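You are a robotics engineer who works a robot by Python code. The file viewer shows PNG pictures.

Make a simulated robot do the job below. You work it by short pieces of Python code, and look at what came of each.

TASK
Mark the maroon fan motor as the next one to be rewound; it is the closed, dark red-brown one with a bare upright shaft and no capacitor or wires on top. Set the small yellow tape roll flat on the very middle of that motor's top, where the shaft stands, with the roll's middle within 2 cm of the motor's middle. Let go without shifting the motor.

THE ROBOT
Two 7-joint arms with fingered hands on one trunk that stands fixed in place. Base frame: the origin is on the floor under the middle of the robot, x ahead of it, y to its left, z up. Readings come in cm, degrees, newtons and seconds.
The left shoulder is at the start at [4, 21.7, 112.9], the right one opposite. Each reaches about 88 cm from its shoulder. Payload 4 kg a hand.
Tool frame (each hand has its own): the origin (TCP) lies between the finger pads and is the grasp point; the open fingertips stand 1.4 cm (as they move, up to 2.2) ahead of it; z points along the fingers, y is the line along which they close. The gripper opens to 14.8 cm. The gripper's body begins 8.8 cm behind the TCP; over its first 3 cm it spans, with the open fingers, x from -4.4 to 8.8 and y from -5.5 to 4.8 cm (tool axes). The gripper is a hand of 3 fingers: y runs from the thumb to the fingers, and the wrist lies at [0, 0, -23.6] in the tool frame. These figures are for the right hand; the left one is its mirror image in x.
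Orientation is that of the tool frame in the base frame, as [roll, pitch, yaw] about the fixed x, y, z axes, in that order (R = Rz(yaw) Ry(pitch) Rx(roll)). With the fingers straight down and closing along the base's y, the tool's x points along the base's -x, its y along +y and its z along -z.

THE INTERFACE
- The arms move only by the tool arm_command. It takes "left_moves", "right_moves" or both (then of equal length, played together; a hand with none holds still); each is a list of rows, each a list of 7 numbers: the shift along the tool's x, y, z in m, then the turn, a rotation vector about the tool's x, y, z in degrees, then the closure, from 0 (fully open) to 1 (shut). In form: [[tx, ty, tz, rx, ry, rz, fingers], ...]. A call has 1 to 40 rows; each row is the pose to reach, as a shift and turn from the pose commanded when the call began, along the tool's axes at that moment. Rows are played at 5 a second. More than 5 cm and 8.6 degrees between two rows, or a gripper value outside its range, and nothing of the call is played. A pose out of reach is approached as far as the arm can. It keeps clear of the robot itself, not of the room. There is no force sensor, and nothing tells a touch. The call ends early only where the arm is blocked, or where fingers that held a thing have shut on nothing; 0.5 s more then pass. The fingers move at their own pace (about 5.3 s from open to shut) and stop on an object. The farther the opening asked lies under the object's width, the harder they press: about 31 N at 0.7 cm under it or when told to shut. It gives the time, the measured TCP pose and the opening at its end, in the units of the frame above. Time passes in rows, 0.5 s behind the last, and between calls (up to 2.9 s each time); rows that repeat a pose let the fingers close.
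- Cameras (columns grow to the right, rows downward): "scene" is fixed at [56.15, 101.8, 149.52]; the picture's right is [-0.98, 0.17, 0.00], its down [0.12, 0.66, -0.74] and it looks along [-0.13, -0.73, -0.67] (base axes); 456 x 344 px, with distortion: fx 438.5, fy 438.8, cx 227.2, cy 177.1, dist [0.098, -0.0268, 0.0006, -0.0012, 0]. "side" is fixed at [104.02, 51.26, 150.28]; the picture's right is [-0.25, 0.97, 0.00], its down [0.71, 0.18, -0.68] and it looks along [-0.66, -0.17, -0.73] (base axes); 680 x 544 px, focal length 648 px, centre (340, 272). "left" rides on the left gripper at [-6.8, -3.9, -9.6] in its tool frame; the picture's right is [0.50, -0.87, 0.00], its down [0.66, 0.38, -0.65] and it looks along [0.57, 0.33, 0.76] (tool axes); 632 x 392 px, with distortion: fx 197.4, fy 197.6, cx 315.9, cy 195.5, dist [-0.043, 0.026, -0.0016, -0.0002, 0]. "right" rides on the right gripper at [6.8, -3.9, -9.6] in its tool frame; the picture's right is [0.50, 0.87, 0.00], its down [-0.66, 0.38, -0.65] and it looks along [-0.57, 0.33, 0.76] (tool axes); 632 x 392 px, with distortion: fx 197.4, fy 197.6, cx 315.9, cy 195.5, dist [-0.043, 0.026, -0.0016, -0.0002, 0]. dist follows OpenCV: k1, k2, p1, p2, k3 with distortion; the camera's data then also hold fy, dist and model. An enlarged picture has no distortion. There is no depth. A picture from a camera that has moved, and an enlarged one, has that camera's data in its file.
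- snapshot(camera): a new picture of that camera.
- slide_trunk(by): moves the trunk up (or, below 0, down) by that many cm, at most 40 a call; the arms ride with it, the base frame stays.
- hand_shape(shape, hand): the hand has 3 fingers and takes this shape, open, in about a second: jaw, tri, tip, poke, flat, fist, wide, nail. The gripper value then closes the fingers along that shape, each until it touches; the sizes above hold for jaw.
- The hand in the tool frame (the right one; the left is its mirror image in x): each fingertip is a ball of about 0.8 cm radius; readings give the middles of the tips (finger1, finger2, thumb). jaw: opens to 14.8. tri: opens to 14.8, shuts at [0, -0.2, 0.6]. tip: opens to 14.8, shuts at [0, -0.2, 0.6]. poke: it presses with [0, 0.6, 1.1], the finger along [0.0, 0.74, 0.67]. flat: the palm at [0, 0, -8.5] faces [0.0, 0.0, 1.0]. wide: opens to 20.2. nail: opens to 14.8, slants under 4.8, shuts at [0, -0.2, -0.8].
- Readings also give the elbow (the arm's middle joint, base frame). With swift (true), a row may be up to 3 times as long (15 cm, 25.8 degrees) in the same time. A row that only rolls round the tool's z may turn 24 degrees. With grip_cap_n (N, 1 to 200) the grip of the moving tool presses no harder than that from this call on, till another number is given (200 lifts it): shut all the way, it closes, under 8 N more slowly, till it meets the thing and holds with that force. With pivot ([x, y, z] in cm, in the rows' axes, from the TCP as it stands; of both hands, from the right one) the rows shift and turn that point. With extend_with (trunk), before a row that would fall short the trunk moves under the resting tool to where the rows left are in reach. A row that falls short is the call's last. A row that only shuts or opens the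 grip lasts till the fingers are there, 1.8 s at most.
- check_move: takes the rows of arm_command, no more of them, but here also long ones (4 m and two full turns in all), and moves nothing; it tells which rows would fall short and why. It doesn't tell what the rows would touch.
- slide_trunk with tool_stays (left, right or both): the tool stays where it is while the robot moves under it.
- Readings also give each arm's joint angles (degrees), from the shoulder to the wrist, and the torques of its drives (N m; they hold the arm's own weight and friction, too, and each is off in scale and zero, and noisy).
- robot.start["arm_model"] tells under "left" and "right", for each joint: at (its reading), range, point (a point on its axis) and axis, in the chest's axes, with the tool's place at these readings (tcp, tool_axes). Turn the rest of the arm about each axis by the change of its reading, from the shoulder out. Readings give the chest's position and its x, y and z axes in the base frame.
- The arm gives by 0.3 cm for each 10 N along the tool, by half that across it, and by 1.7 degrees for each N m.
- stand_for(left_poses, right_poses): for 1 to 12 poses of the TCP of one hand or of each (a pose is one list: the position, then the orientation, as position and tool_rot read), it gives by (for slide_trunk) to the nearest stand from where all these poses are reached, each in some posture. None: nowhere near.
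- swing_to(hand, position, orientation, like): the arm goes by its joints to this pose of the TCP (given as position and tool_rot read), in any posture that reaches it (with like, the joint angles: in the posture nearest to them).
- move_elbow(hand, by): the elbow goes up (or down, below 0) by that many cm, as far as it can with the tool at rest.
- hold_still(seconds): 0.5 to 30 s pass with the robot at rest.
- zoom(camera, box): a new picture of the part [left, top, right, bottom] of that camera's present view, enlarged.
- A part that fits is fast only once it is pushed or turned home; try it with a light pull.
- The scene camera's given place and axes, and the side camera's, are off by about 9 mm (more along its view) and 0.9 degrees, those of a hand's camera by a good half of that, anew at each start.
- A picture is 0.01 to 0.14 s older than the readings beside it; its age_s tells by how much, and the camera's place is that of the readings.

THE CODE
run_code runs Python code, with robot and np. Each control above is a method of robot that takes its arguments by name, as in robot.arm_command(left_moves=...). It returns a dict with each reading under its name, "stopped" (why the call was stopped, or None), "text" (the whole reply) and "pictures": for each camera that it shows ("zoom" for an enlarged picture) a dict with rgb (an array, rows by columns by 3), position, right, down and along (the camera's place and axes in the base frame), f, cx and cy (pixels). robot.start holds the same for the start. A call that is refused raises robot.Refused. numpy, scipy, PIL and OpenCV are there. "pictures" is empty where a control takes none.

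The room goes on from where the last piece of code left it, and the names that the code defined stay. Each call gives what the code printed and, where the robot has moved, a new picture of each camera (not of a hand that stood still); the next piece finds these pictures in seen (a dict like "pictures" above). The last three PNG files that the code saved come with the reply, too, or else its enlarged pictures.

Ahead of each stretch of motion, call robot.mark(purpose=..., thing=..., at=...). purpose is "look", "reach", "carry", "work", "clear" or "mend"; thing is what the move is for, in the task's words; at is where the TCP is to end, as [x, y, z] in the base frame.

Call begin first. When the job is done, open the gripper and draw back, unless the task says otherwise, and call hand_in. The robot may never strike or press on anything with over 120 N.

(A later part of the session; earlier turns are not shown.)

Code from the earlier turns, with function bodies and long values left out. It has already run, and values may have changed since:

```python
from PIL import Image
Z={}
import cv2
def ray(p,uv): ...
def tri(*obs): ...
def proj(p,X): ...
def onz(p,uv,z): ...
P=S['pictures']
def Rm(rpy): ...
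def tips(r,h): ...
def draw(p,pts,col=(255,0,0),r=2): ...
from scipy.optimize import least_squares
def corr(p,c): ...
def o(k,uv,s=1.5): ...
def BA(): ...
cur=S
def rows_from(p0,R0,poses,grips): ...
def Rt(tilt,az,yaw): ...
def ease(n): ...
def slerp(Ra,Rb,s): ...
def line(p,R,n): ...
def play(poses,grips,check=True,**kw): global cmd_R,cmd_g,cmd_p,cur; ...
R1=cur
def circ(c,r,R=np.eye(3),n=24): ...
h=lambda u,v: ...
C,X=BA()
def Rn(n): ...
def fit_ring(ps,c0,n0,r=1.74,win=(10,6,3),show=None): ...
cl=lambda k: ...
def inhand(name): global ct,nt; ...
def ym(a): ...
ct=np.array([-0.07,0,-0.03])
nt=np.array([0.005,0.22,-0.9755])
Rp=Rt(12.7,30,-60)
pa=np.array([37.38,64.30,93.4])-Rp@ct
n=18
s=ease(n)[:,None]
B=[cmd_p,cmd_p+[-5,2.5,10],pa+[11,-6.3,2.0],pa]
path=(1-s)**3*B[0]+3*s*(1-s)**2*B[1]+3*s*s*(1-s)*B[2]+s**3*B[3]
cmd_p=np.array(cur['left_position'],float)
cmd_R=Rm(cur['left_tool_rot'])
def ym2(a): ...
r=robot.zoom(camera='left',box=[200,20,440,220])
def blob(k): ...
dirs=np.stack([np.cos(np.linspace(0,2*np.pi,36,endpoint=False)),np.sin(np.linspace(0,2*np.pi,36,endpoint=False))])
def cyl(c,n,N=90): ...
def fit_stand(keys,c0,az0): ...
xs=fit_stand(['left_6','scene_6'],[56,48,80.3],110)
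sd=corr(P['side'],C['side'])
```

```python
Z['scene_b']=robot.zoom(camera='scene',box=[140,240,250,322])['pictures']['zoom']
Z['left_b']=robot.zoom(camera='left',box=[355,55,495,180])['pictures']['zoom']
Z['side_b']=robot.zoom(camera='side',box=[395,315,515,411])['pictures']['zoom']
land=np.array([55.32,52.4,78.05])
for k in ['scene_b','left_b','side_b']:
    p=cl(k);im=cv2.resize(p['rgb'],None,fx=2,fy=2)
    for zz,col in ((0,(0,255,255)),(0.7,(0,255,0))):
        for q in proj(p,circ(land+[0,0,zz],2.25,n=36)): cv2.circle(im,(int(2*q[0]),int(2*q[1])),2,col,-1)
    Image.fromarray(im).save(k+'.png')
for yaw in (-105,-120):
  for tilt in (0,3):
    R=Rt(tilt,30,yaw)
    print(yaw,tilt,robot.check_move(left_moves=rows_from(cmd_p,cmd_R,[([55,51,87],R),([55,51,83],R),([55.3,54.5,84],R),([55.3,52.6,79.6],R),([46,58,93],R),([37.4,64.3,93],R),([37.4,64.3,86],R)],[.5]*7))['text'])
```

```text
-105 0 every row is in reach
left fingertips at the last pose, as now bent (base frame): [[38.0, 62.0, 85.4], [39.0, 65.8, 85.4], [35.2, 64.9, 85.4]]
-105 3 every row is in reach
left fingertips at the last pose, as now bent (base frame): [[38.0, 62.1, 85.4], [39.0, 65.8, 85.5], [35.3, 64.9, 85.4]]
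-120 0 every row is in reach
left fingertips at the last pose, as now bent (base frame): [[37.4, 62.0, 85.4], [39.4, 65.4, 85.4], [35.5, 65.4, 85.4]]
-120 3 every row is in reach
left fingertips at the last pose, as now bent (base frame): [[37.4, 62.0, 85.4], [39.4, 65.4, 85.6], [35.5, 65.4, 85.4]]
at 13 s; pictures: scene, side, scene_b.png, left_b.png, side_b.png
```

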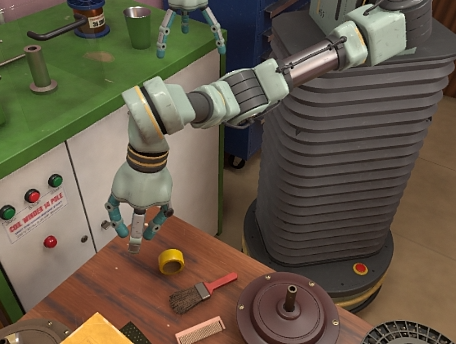

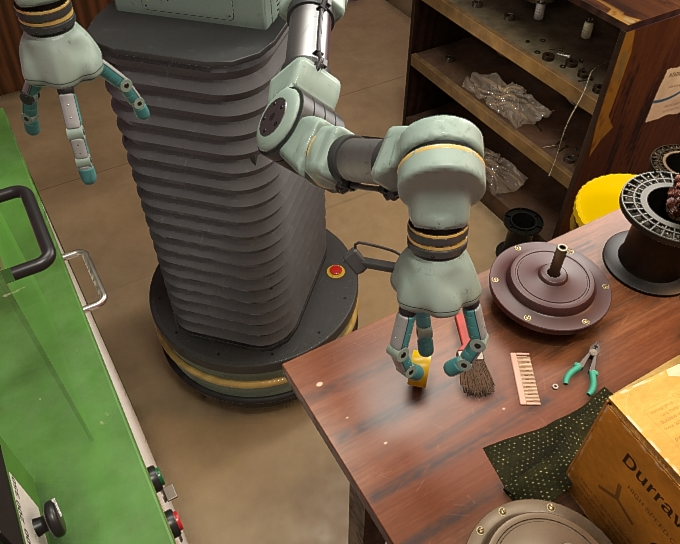

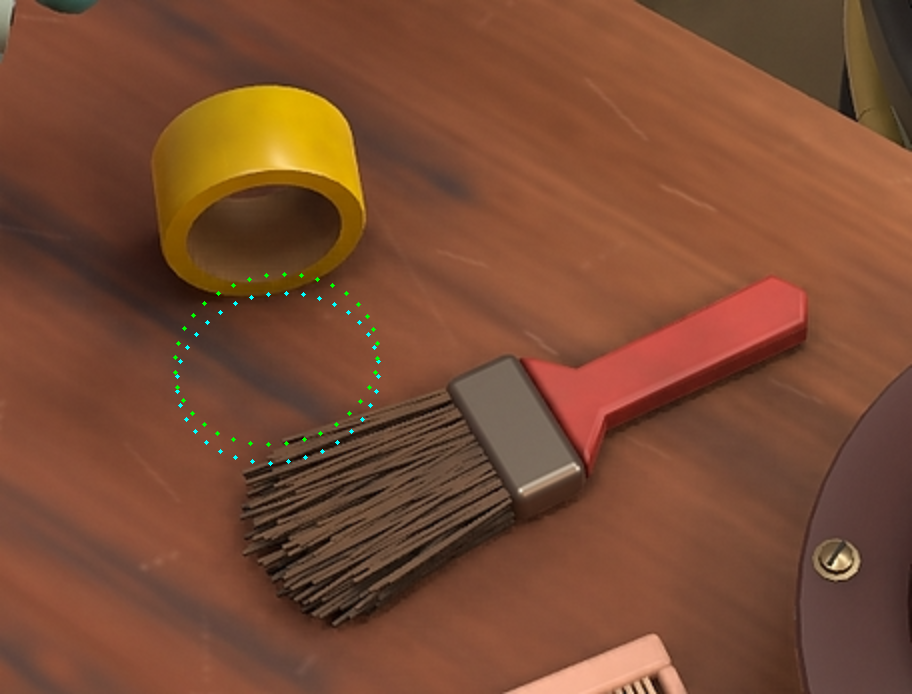

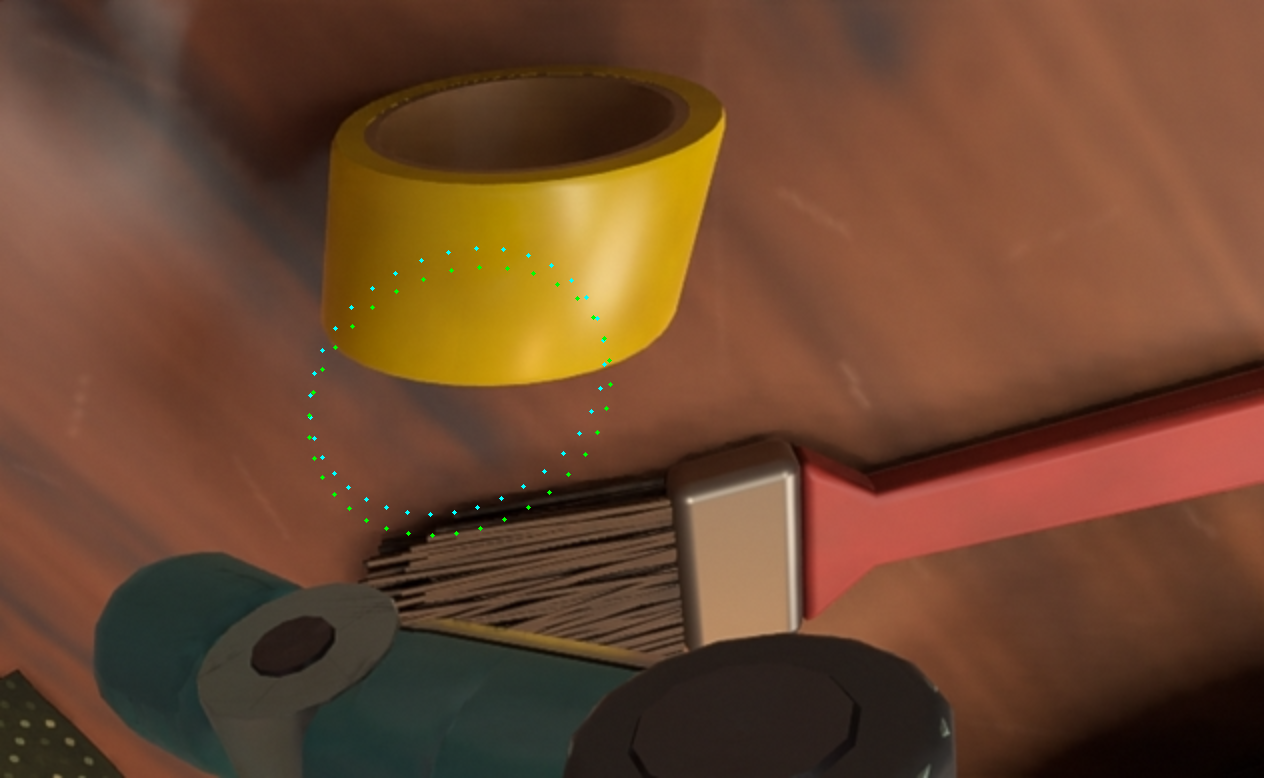

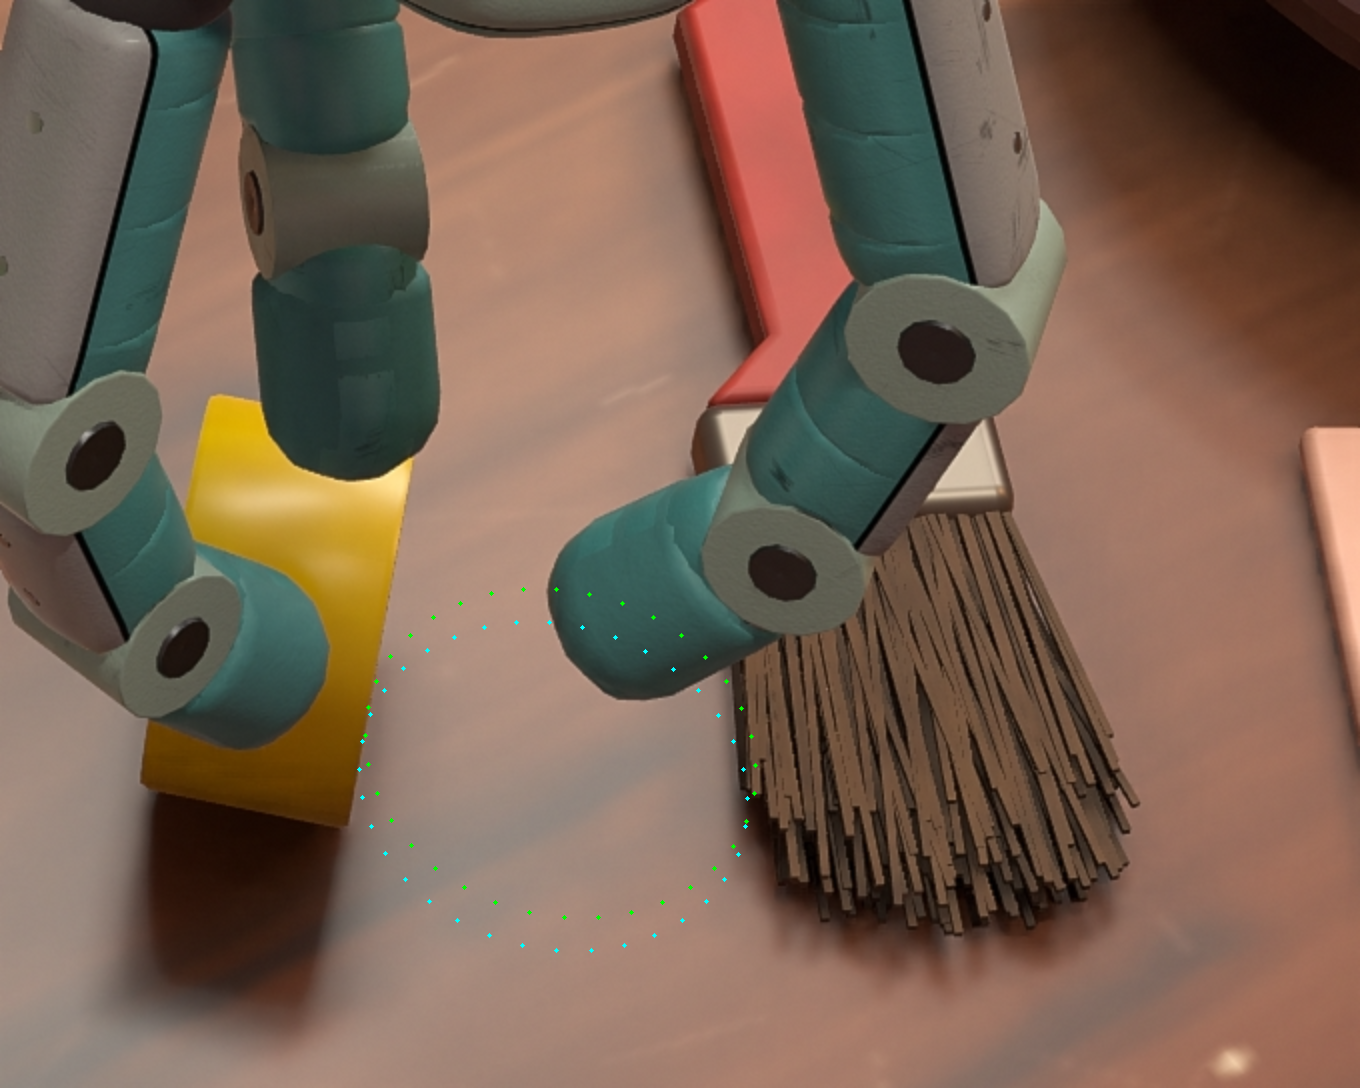

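```python
Rv=Rt(0,0,-90)
ft=np.array(R1['left_fingertips'])
f1=Rv@ft[0];print(f1)
st0=np.array([55.32,46.1,82.1])-f1
n=11;s=ease(n)[:,None]
B=[cmd_p,cmd_p+[-4,-.5,-.5],st0+[0,-.3,6],st0]
path=(1-s)**3*B[0]+3*s*(1-s)**2*B[1]+3*s*s*(1-s)*B[2]+s**3*B[3]
Rs=slerp(cmd_R,Rv,s[:,0]*1.15)
def dcyl(q,c=xs[:3]):
    d=q-c;return np.hypot(np.maximum(np.hypot(d[:,0],d[:,2])-2.25,0),np.maximum(abs(d[:,1])-1.2,0))-0.85
print(np.array([dcyl(p+ft@R.T) for p,R in zip(path,Rs)]).round(1).T)
robot.mark(purpose='mend',thing='small yellow tape roll',at=[float(v) for v in (st0+[0,4.2,1.1]).round(1)])
play(list(zip(path,Rs)),0.5)
print(tips(cur,'left'))
Z['left_7']=robot.zoom(camera='left',box=[200,70,420,250])['pictures']['zoom']
Z['side_7']=robot.zoom(camera='side',box=[375,315,495,411])['pictures']['zoom']
Z['scene_7']=robot.zoom(camera='scene',box=[125,225,235,307])['pictures']['zoom']
```

```text
[ 2.2  -3.78 -0.52]
[[10.3  9.7  8.7  7.5  6.2  4.8  3.3  2.   1.1  0.8  0.8]
 [ 9.6  9.2  8.6  7.7  6.7  5.6  4.4  3.3  2.7  2.7  2.7]
 [ 5.5  5.3  5.2  5.2  5.2  5.2  5.   4.6  4.2  3.9  3.8]]
clock: 16.4
left_position: [53.15, 49.78, 82.66]
left_tool_rot: [179.8, 0.1, 90.1]
left_grip_width: 7.35
left_shape: jaw
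left_fingertips: [[-3.75, 2.34, 0.61], [3.84, 2.26, 0.65], [-0.01, -4.54, 0.55]]
left_joint angles: [67.0, 3.9, 61.9, 70.1, 72.2, 136.4, 65.9]
left_joint torques: [14.59, 3.52, -6.1, 1.86, 0.11, -0.12, -0.13]
left_elbow: [37.89, 26.97, 100.02]
right_position: [45.25, 1.53, 101.35]
right_tool_rot: [-179.9, -0.1, -180.0]
right_grip_width: 14.79
right_shape: jaw
right_fingertips: [[7.07, 4.06, 0.65], [-7.03, 4.07, 0.62], [-0.06, -8.21, 0.56]]
right_joint angles: [102.9, 11.2, -84.6, 95.0, -117.3, 119.2, 134.7]
right_joint torques: [18.68, 1.58, 6.49, -0.96, 0.1, -0.03, 0.17]
right_elbow: [39.51, -25.68, 121.58]
left joints allow a turn about the tool's z of: [280.0, -110.0]
trunk travel left (down, up): [-29.8, 20.8]
chest position: [0.74, 0.09, 112.83]
chest axes: [[1.0, 0.0, -0.0051], [0.0, 1.0, -0.0012], [0.0051, 0.0012, 1.0]]
stopped None cmd [53.12 49.88 82.62] [-180.    0.   90.]
[[55.49865828 46.0330488  82.06471774]
 [55.40555161 53.62281599 82.01119175]
 [48.61197361 49.76109206 82.09417411]]
at 16 s; pictures: scene, left, side, 088_zoom.png, 089_zoom.png, 090_zoom.png
```

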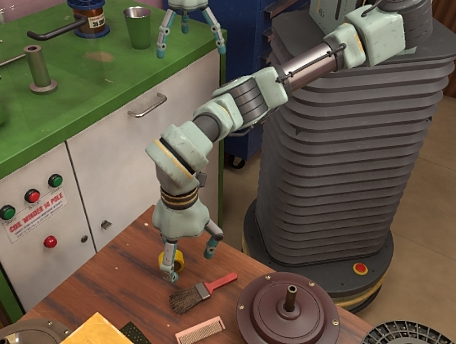

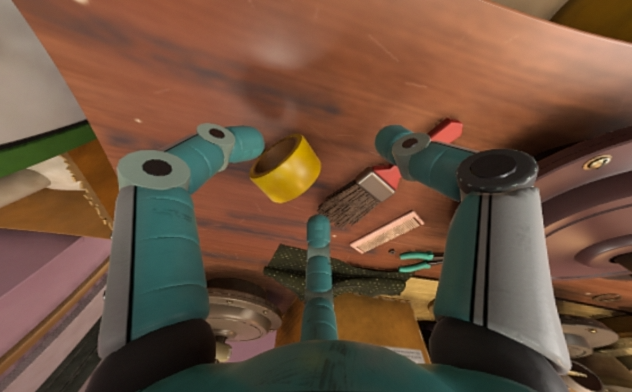

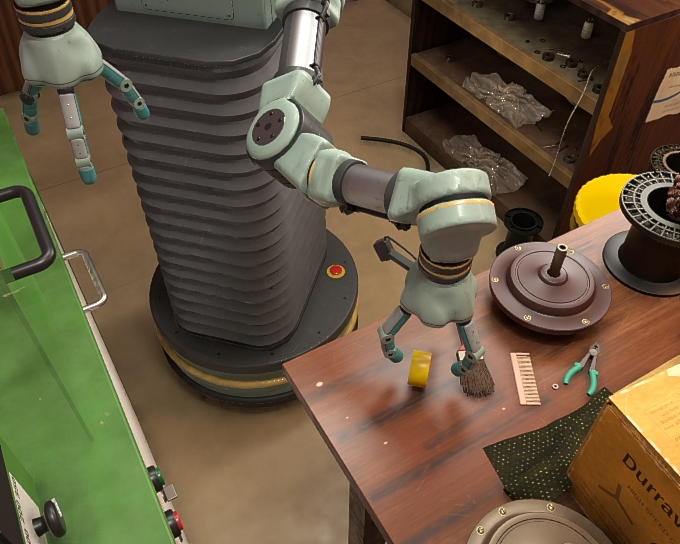

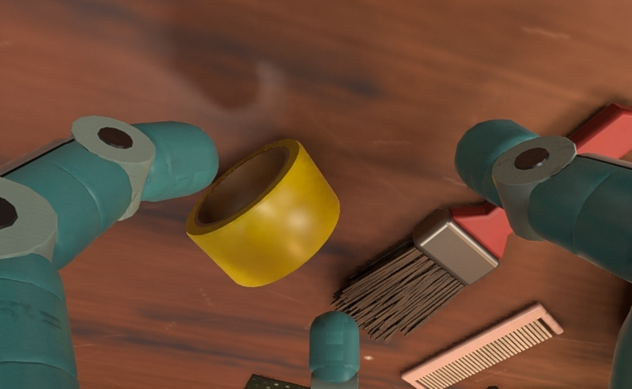

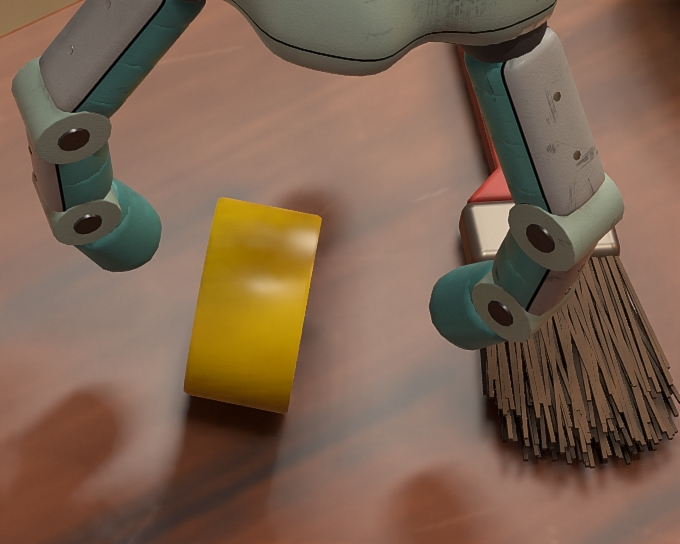

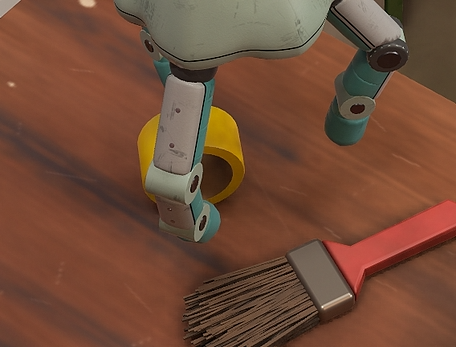

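```python
def blob(k):
    hs=cv2.cvtColor(Z[k]['rgb'],cv2.COLOR_RGB2HSV);m=((hs[...,0]>18)&(hs[...,0]<32)&(hs[...,1]>200)).astype(np.uint8)
    n,l,st_,ce=cv2.connectedComponentsWithStats(m);i=1+st_[1:,4].argmax();y,x=np.nonzero(l==i);return np.c_[x,y].astype(float)
xs2=fit_stand(['left_7','side_7'],xs[:3],90)
assert np.linalg.norm(xs2[:3]-xs[:3])<0.35
base=cmd_p.copy()
off=[(0.3,0.02),(0.9,0.08)]
b0=np.array([-3.2,4.12])
for a in (6,12,18,24,30,35,39):
    a=np.radians(a);b=np.array([b0[0]*np.cos(a)+b0[1]*np.sin(a),-b0[0]*np.sin(a)+b0[1]*np.cos(a)])
    off.append((0.92+b[0]-b0[0],0.08+0.9*(b[1]-b0[1])))
print(np.round(off,2))
play([(base+[-0.1,y,z],Rv) for y,z in off],0.5)
Z['left_8']=robot.zoom(camera='left',box=[200,70,420,250])['pictures']['zoom']
Z['side_8']=robot.zoom(camera='side',box=[395,315,515,411])['pictures']['zoom']
Z['scene_8']=robot.zoom(camera='scene',box=[135,240,245,322])['pictures']['zoom']
```

```text
[55.31 49.   80.37 92.5 ] 4.43
[[0.3  0.02]
 [0.9  0.08]
 [1.37 0.36]
 [1.85 0.6 ]
 [2.35 0.79]
 [2.87 0.93]
 [3.41 1.02]
 [3.86 1.06]
 [4.23 1.07]]
clock: 18.5
left_position: [52.97, 54.1, 83.71]
left_tool_rot: [179.8, 0.1, 90.1]
left_grip_width: 7.35
left_shape: jaw
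left_fingertips: [[-3.75, 2.34, 0.61], [3.84, 2.26, 0.65], [-0.01, -4.54, 0.55]]
left_joint angles: [69.1, 10.8, 61.2, 61.8, 75.1, 134.9, 67.8]
left_joint torques: [13.54, 3.9, -5.44, 2.15, 0.12, -0.19, -0.09]
left_elbow: [37.87, 30.94, 101.17]
right_position: [45.25, 1.54, 101.35]
right_tool_rot: [-179.9, -0.1, -180.0]
right_grip_width: 14.79
right_shape: jaw
right_fingertips: [[7.07, 4.06, 0.65], [-7.03, 4.07, 0.62], [-0.06, -8.21, 0.56]]
right_joint angles: [102.9, 11.2, -84.6, 95.0, -117.3, 119.2, 134.7]
right_joint torques: [18.56, 2.04, 6.18, -0.73, 0.07, 0.02, 0.15]
right_elbow: [39.51, -25.68, 121.58]
left joints allow a turn about the tool's z of: [280.0, -110.0]
trunk travel left (down, up): [-29.8, 20.8]
chest position: [0.74, 0.13, 112.83]
chest axes: [[1.0, 0.0, -0.0051], [0.0, 1.0, -0.0015], [0.0051, 0.0015, 1.0]]
stopped None cmd [53.02 54.11 83.69] [-180.    0.   90.]
at 19 s; pictures: scene, left, side, 094_zoom.png, 095_zoom.png, 096_zoom.png
```

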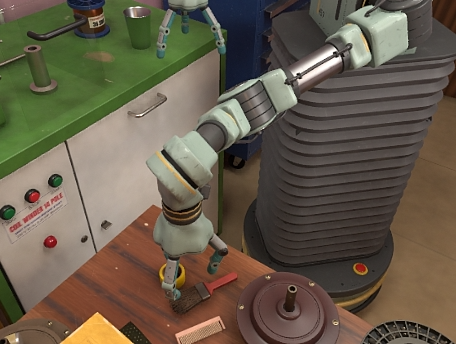

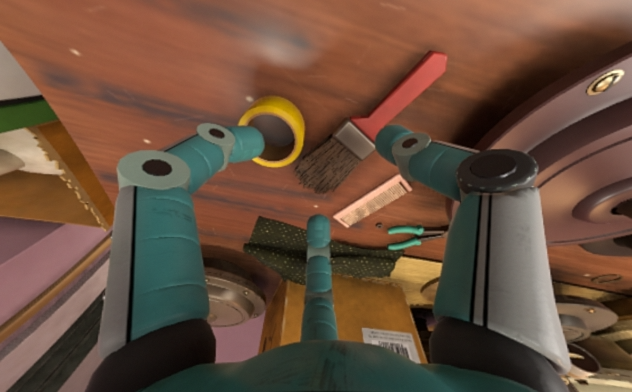

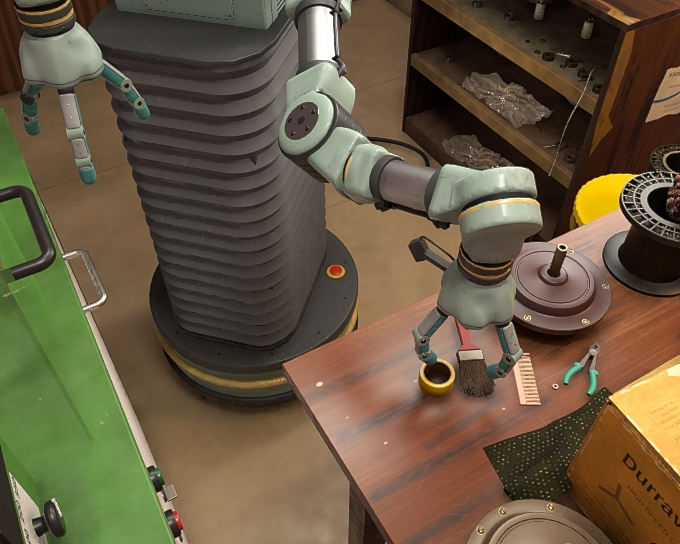

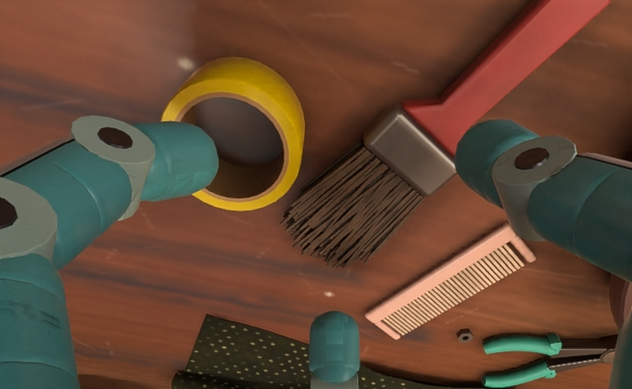

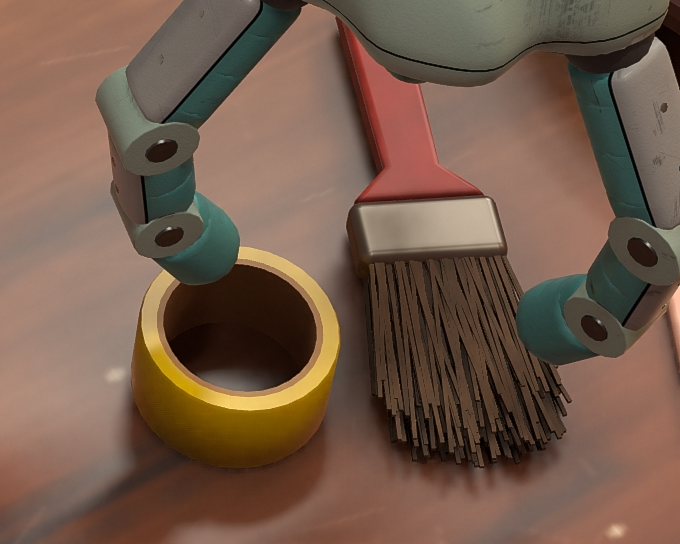

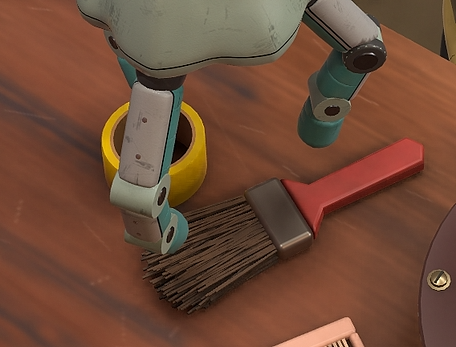

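```python
c0=onz(cl('side_8'),(240,329),80.45);print(c0)
c,nn_=fit_ring([cl('side_8')],c0,[0,0,1]);c2,_=fit_ring([cl('left_8')],c0,[0,0,1],win=(5,3))
assert np.linalg.norm(c[:2]-c0[:2])<.3 and nn_[2]>.995
Rv2=Rt(0,0,-98)
pg2=np.array([c0[0]+.03,c0[1]+.03,78.05+1.12+0.5])
n=9;s=ease(n)[:,None]
B=[cmd_p,cmd_p+[1.8,-1.7,0],pg2+[0,0,4.2],pg2]
path=(1-s)**3*B[0]+3*s*(1-s)**2*B[1]+3*s*s*(1-s)*B[2]+s**3*B[3]
Rs=slerp(cmd_R,Rv2,s[:,0]*1.3)
def dflat(q):
    d=q-np.array([c0[0],c0[1],79.25]);return np.hypot(np.maximum(np.hypot(d[:,0],d[:,1])-2.25,0),np.maximum(abs(d[:,2])-1.2,0))-0.85
D=np.array([dflat(p+ft@R.T) for p,R in zip(path,Rs)]);print(D.round(1).T,(pg2+ft@Rv2.T).round(1))
assert D.min()>.7
robot.mark(purpose='mend',thing='small yellow tape roll',at=[float(v) for v in pg2.round(1)])
poses=list(zip(path,Rs))
play(poses+[poses[-1]],[0.5]*(n-1)+[0.54,0.82],grip_cap_n=14)
print(tips(cur,'left'))
Z['left_9']=robot.zoom(camera='left',box=[220,100,420,260])['pictures']['zoom']
Z['side_9']=robot.zoom(camera='side',box=[380,320,500,416])['pictures']['zoom']
Z['scene_9']=robot.zoom(camera='scene',box=[120,230,230,312])['pictures']['zoom']
```

```text
[55.47457537 51.3016488  80.45      ]
ring [55.29 51.28 80.29] n [-0.003  0.001  1.   ] tilt 0.2 med res 0.19 62
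ring [55.58 51.35 80.43] n [-0.    -0.001  1.   ] tilt 0.1 med res 0.1 56
[[1.9 1.9 1.8 1.8 1.6 1.3 1.2 1.3 1.3]
 [4.1 3.7 3.3 2.8 2.2 1.6 1.3 1.3 1.3]
 [4.8 4.4 3.8 3.1 2.4 1.7 1.3 1.3 1.3]] [[57.2 47.3 79.2]
 [58.2 54.8 79.1]
 [51.1 52.  79.1]]
clock: 21.9
left_position: [55.54, 51.38, 79.73]
left_tool_rot: [-179.9, 0.1, 82.2]
left_grip_width: 4.22
left_shape: jaw
left_fingertips: [[-2.32, 1.34, 0.45], [2.4, 1.39, 0.44], [-0.09, -2.69, 0.57]]
left_joint angles: [66.1, 9.2, 59.6, 56.3, 84.1, 127.6, 72.1]
left_joint torques: [14.18, 3.97, -4.73, 2.28, 0.0, 0.02, -0.11]
left_elbow: [37.22, 30.14, 99.77]
right_position: [45.25, 1.53, 101.35]
right_tool_rot: [-179.9, -0.1, -180.0]
right_grip_width: 14.79
right_shape: jaw
right_fingertips: [[7.07, 4.06, 0.65], [-7.03, 4.07, 0.62], [-0.06, -8.21, 0.56]]
right_joint angles: [102.9, 11.2, -84.6, 95.0, -117.3, 119.2, 134.7]
right_joint torques: [19.0, 2.0, 5.9, -1.28, 0.07, -0.05, 0.18]
right_elbow: [39.51, -25.68, 121.58]
left joints allow a turn about the tool's z of: [250.0, -100.0]
trunk travel left (down, up): [-29.8, 20.8]
chest position: [0.75, 0.11, 112.83]
chest axes: [[1.0, 0.0, -0.0051], [0.0, 1.0, -0.0013], [0.0051, 0.0013, 1.0]]
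stopped None cmd [55.5  51.33 79.67] [180.   0.  82.]
[[56.55185516 48.89893434 79.2817118 ]
 [57.24198864 53.56848603 79.28338655]
 [52.86155845 51.65506467 79.16485374]]
at 22 s; pictures: scene, left, side, 100_zoom.png, 101_zoom.png, 102_zoom.png
```

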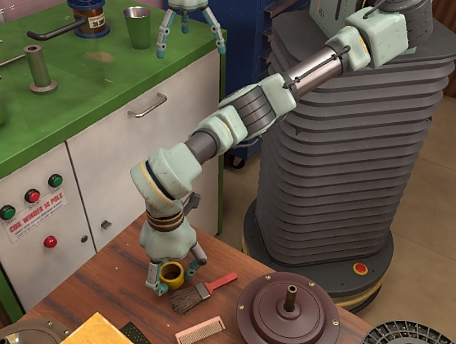

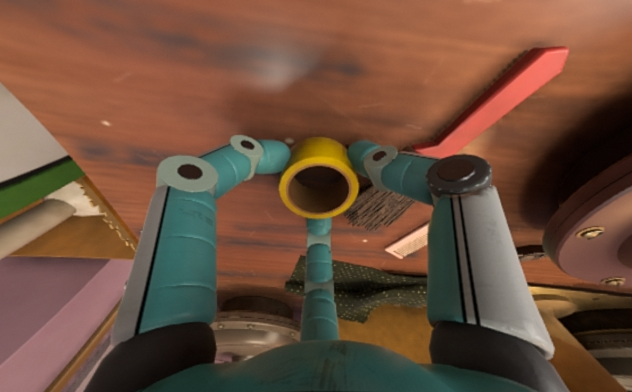

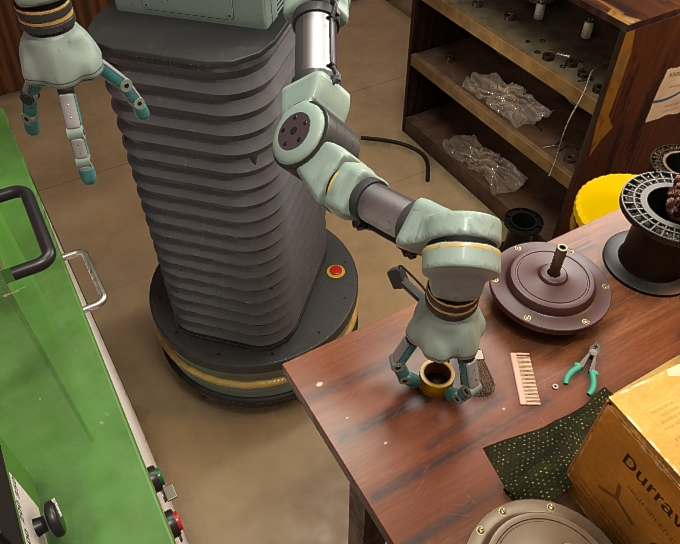

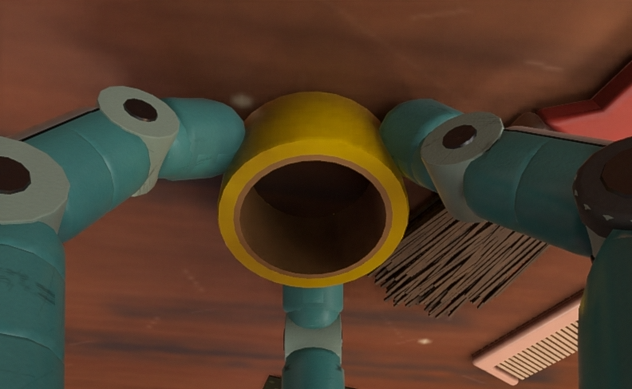

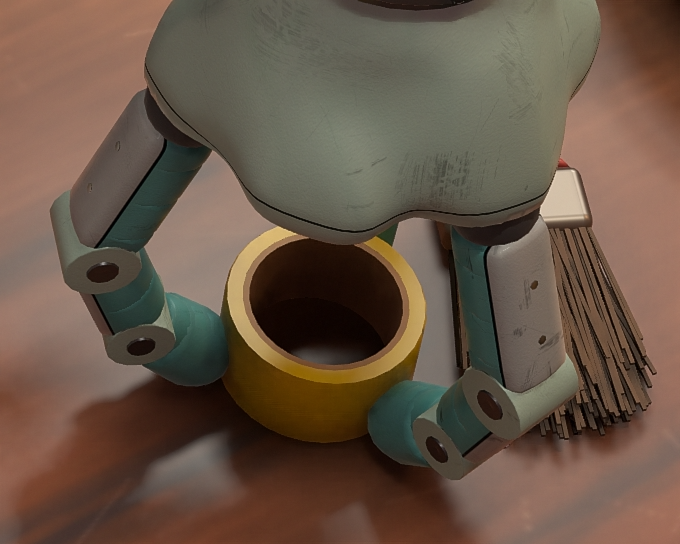

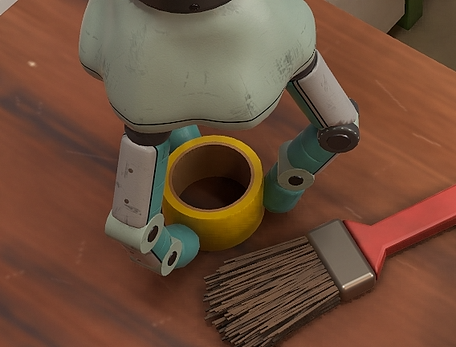

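```python
R9=cur
c9,n9=fit_ring([cl('left_9'),cl('side_9'),cl('scene_9')],c0,[0,0,1],win=(6,4,3))
pa=np.array([37.38,64.30,92.5])
n=18;s=ease(n)[:,None]
B=[cmd_p,cmd_p+[0,0,12],pa+[8,-5.8,2.8],pa]
path=(1-s)**3*B[0]+3*s*(1-s)**2*B[1]+3*s*s*(1-s)*B[2]+s**3*B[3]
print(np.c_[np.linalg.norm(path[:,:2]-X['shaft'][:2],axis=1),path[:,2]-1.65].round(1).T)
robot.mark(purpose='carry',thing='small yellow tape roll',at=[37.4,64.3,85.9])
play(list(zip(path,slerp(cmd_R,Rv,s[:,0]))),0.82)
Z['left_10']=robot.zoom(camera='left',box=[220,100,420,260])['pictures']['zoom']
Z['side_10']=robot.zoom(camera='side',box=[495,185,635,297])['pictures']['zoom']
Z['scene_10']=robot.zoom(camera='scene',box=[240,240,350,322])['pictures']['zoom']
for k in ['left_10','side_10','scene_10']:
    im=draw(cl(k),np.vstack([circ(X['shaft'],.68,n=10),circ(np.array(cur['left_position'])+[0,0,.75],2.25)]+[X[q] for q in 'ABCDEF']),r=1)
    Image.fromarray(cv2.resize(im,None,fx=2,fy=2)).save(k+'.png')
```

```text
ring [55.59 51.31 80.63] n [-0.025  0.024  0.999] tilt 2.0 med res 0.57 214
[[22.3 22.3 22.1 21.8 21.2 20.2 18.8 17.  14.8 12.5 10.   7.7  5.5  3.5
   2.   0.9  0.2  0. ]
 [78.3 79.1 80.3 81.9 83.7 85.5 87.2 88.7 90.  90.9 91.5 91.7 91.7 91.6
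  91.3 91.1 90.9 90.8]]
clock: 25.9
left_position: [37.43, 64.27, 92.57]
left_tool_rot: [-179.7, -0.2, 89.7]
left_grip_width: 4.21
left_shape: jaw
left_fingertips: [[-2.42, 1.52, 0.45], [2.42, 1.46, 0.53], [-0.03, -2.7, 0.51]]
left_joint angles: [82.2, 20.4, 74.1, 78.8, 50.8, 135.2, 32.8]
left_joint torques: [11.95, 3.33, -7.06, 0.68, -0.1, -0.08, -0.25]
left_elbow: [36.99, 37.26, 109.17]
right_position: [45.25, 1.53, 101.34]
right_tool_rot: [-179.9, -0.1, -180.0]
right_grip_width: 14.79
right_shape: jaw
right_fingertips: [[7.07, 4.06, 0.65], [-7.03, 4.07, 0.62], [-0.06, -8.21, 0.56]]
right_joint angles: [102.9, 11.3, -84.6, 95.0, -117.3, 119.1, 134.6]
right_joint torques: [18.74, 2.11, 6.19, -1.3, 0.08, -0.01, 0.13]
right_elbow: [39.42, -25.86, 121.49]
left joints allow a turn about the tool's z of: [290.0, -150.0]
trunk travel left (down, up): [-29.8, 20.8]
chest position: [0.5, 0.2, 112.81]
chest axes: [[1.0, 0.0, -0.0047], [0.0, 1.0, -0.0019], [0.0047, 0.0019, 1.0]]
stopped None cmd [37.38 64.3  92.5 ] [180.   0.  90.]
at 26 s; pictures: scene, left, side, left_10.png, side_10.png, scene_10.png
```

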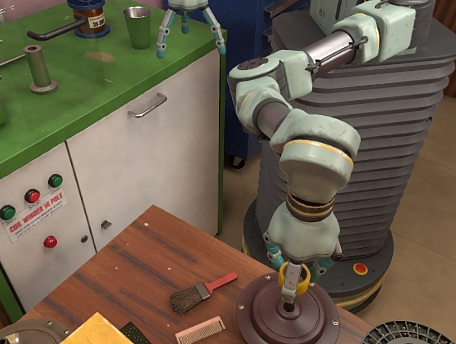

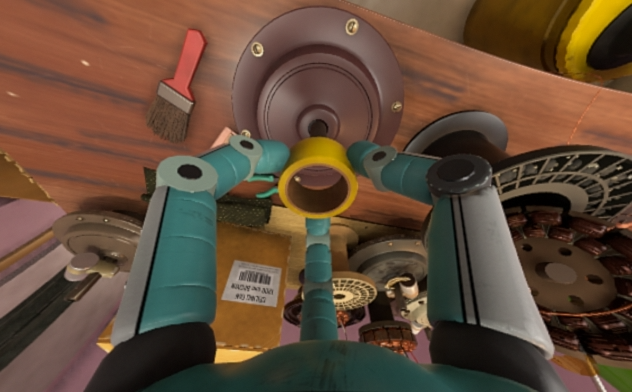

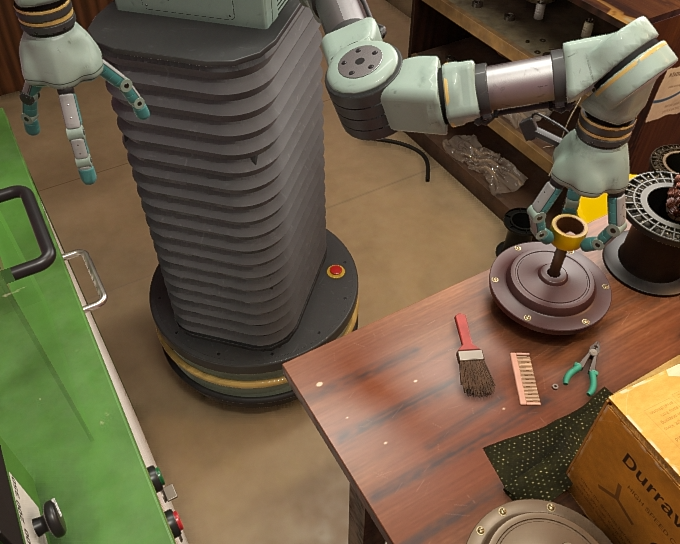

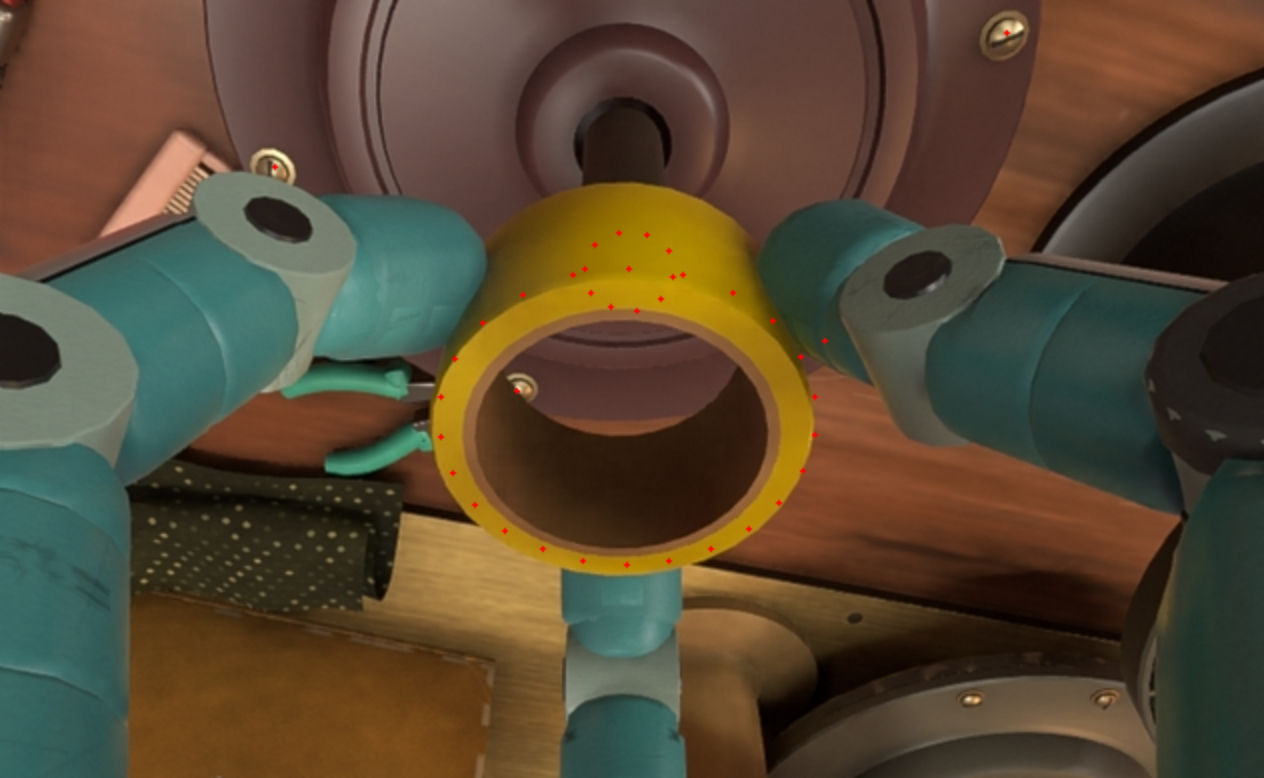

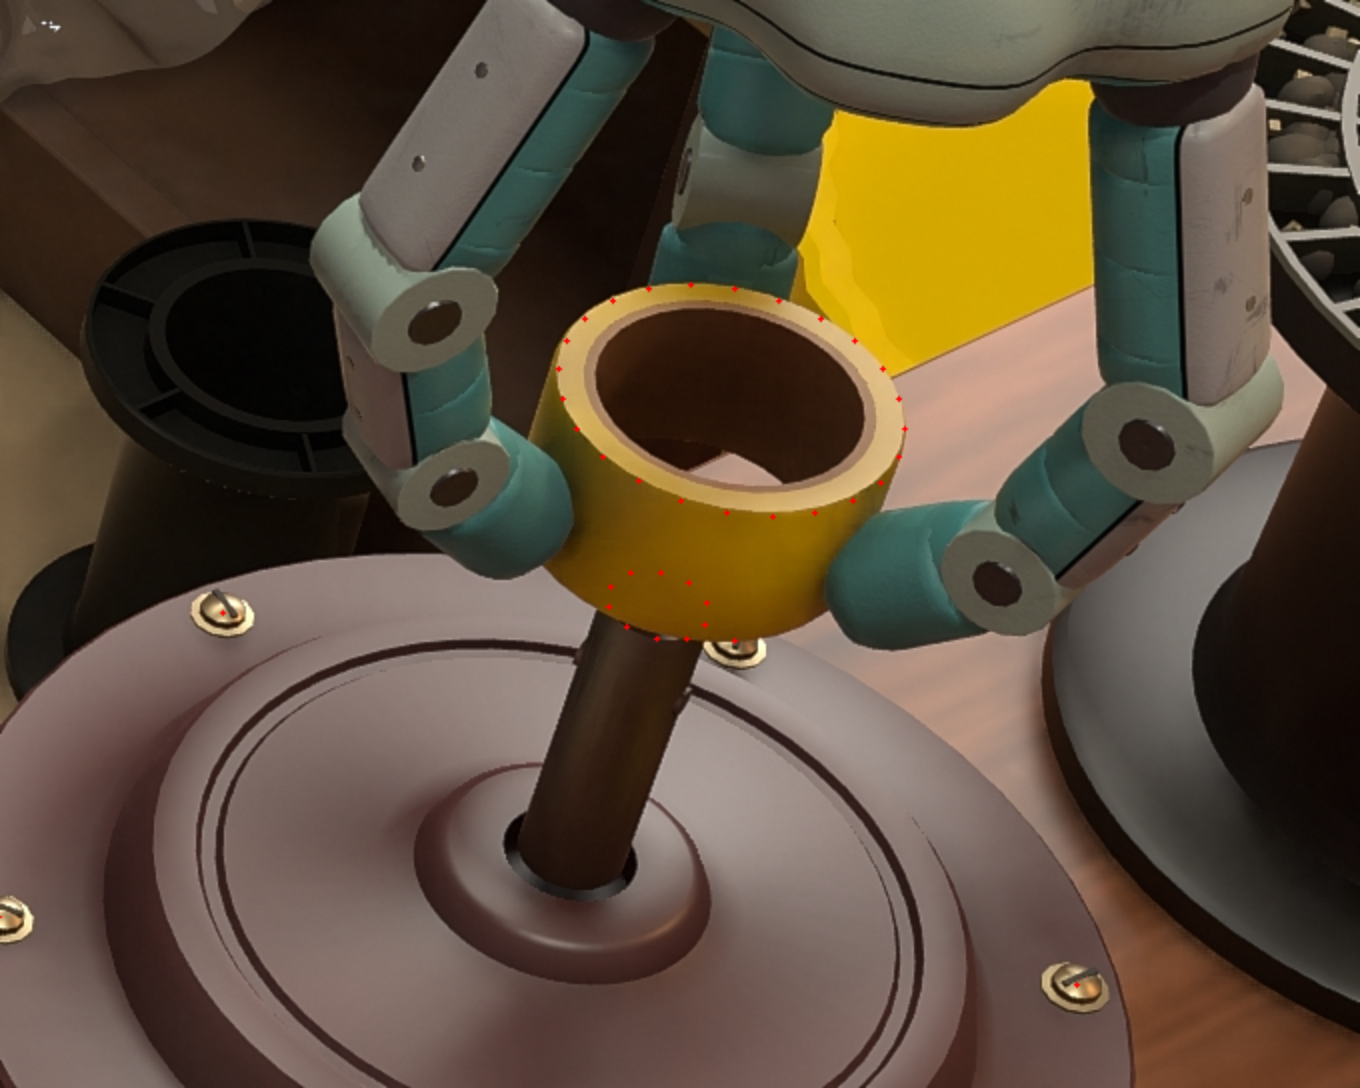

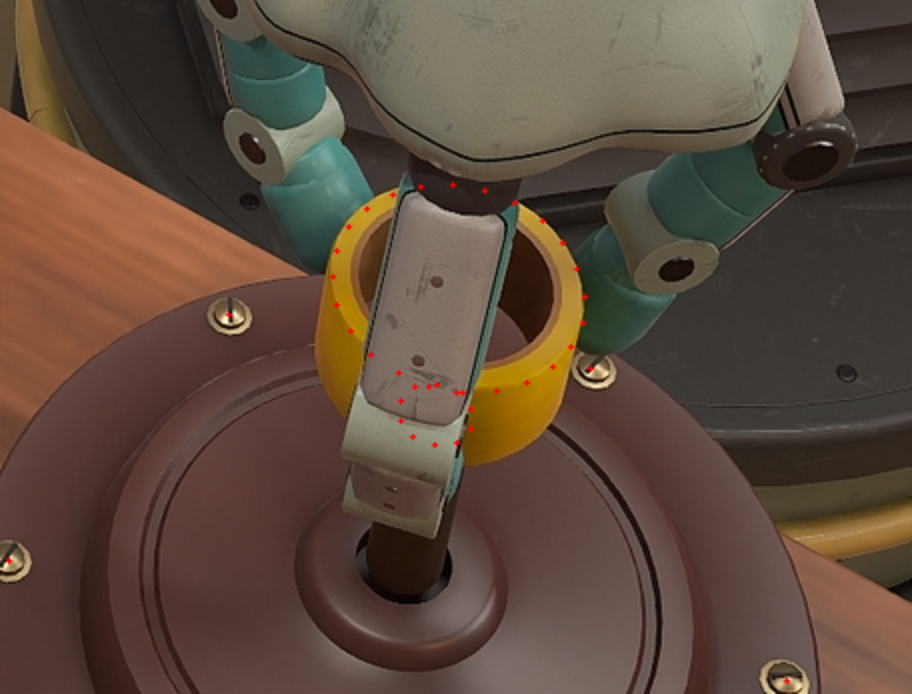

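```python
def zaxis(p,uv):
    zz=np.arange(82,96,.01);q=proj(p,np.c_[0*zz+37.38,0*zz+64.3,zz]);d=np.linalg.norm(q-uv,axis=1);return round(zz[d.argmin()],2),round(d.min(),1)
print('bore',zaxis(cl('side_10'),h(570,853)),zaxis(cl('scene_10'),h(404,562)),zaxis(cl('left_10'),h(623,144)))
print('foot',zaxis(cl('side_10'),h(563,873)),zaxis(cl('scene_10'),h(402,575)),zaxis(cl('left_10'),h(623,131)))
print('rolltop',zaxis(cl('side_10'),h(730,397)),zaxis(cl('scene_10'),h(455,286)),zaxis(cl('left_10'),h(622,446)))
c10,n10=fit_ring([cl('side_10'),cl('scene_10')],np.array(cur['left_position'])+[0,0,.8],[0,0,1],win=(5,3))
play(line([37.35,64.30,85.85],Rv,10),0.82)
Z['left_11']=robot.zoom(camera='left',box=[220,100,420,260])['pictures']['zoom']
Z['side_11']=robot.zoom(camera='side',box=[495,210,615,306])['pictures']['zoom']
Z['scene_11']=robot.zoom(camera='scene',box=[245,262,335,330])['pictures']['zoom']
Z['right_11']=robot.zoom(camera='right',box=[555,205,632,265])['pictures']['zoom']
for k in ['left_11','side_11','right_11']:
    im=draw(cl(k),np.vstack([X['shaft']]+[X[q] for q in 'ABCDEF']),r=1)
    Image.fromarray(cv2.resize(im,None,fx=2,fy=2)).save(k+'.png')
```

```text
bore (np.float64(84.32), np.float64(0.2)) (np.float64(84.35), np.float64(0.3)) (np.float64(84.42), np.float64(0.9))
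foot (np.float64(83.89), np.float64(0.3)) (np.float64(83.89), np.float64(0.1)) (np.float64(83.77), np.float64(0.7))
rolltop (np.float64(93.29), np.float64(1.0)) (np.float64(93.31), np.float64(2.8)) (np.float64(93.53), np.float64(4.9))
ring [37.47 64.23 93.41] n [-0.013 -0.003  1.   ] tilt 0.8 med res 0.22 115
clock: 28.1
left_position: [37.4, 64.06, 85.95]
left_tool_rot: [-179.7, -0.2, 89.7]
left_grip_width: 4.21
left_shape: jaw
left_fingertips: [[-2.42, 1.52, 0.45], [2.42, 1.46, 0.53], [-0.03, -2.7, 0.51]]
left_joint angles: [72.0, 19.9, 75.7, 79.1, 61.6, 134.1, 36.3]
left_joint torques: [11.1, 3.4, -6.01, 1.2, 0.04, -0.06, -0.15]
left_elbow: [36.3, 36.8, 103.11]
right_position: [45.25, 1.53, 101.35]
right_tool_rot: [-179.9, -0.1, -180.0]
right_grip_width: 14.79
right_shape: jaw
right_fingertips: [[7.07, 4.06, 0.65], [-7.03, 4.07, 0.62], [-0.06, -8.21, 0.56]]
right_joint angles: [102.9, 11.3, -84.6, 95.0, -117.3, 119.1, 134.6]
right_joint torques: [18.82, 2.32, 6.34, -1.06, 0.07, -0.01, 0.09]
right_elbow: [39.42, -25.86, 121.49]
left joints allow a turn about the tool's z of: [280.0, -150.0]
trunk travel left (down, up): [-29.8, 20.8]
chest position: [0.5, 0.2, 112.81]
chest axes: [[1.0, 0.0, -0.0047], [0.0, 1.0, -0.0018], [0.0047, 0.0018, 1.0]]
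stopped None cmd [37.35 64.3  85.85] [-180.    0.   90.]
at 28 s; pictures: scene, left, side, left_11.png, side_11.png, right_11.png
```

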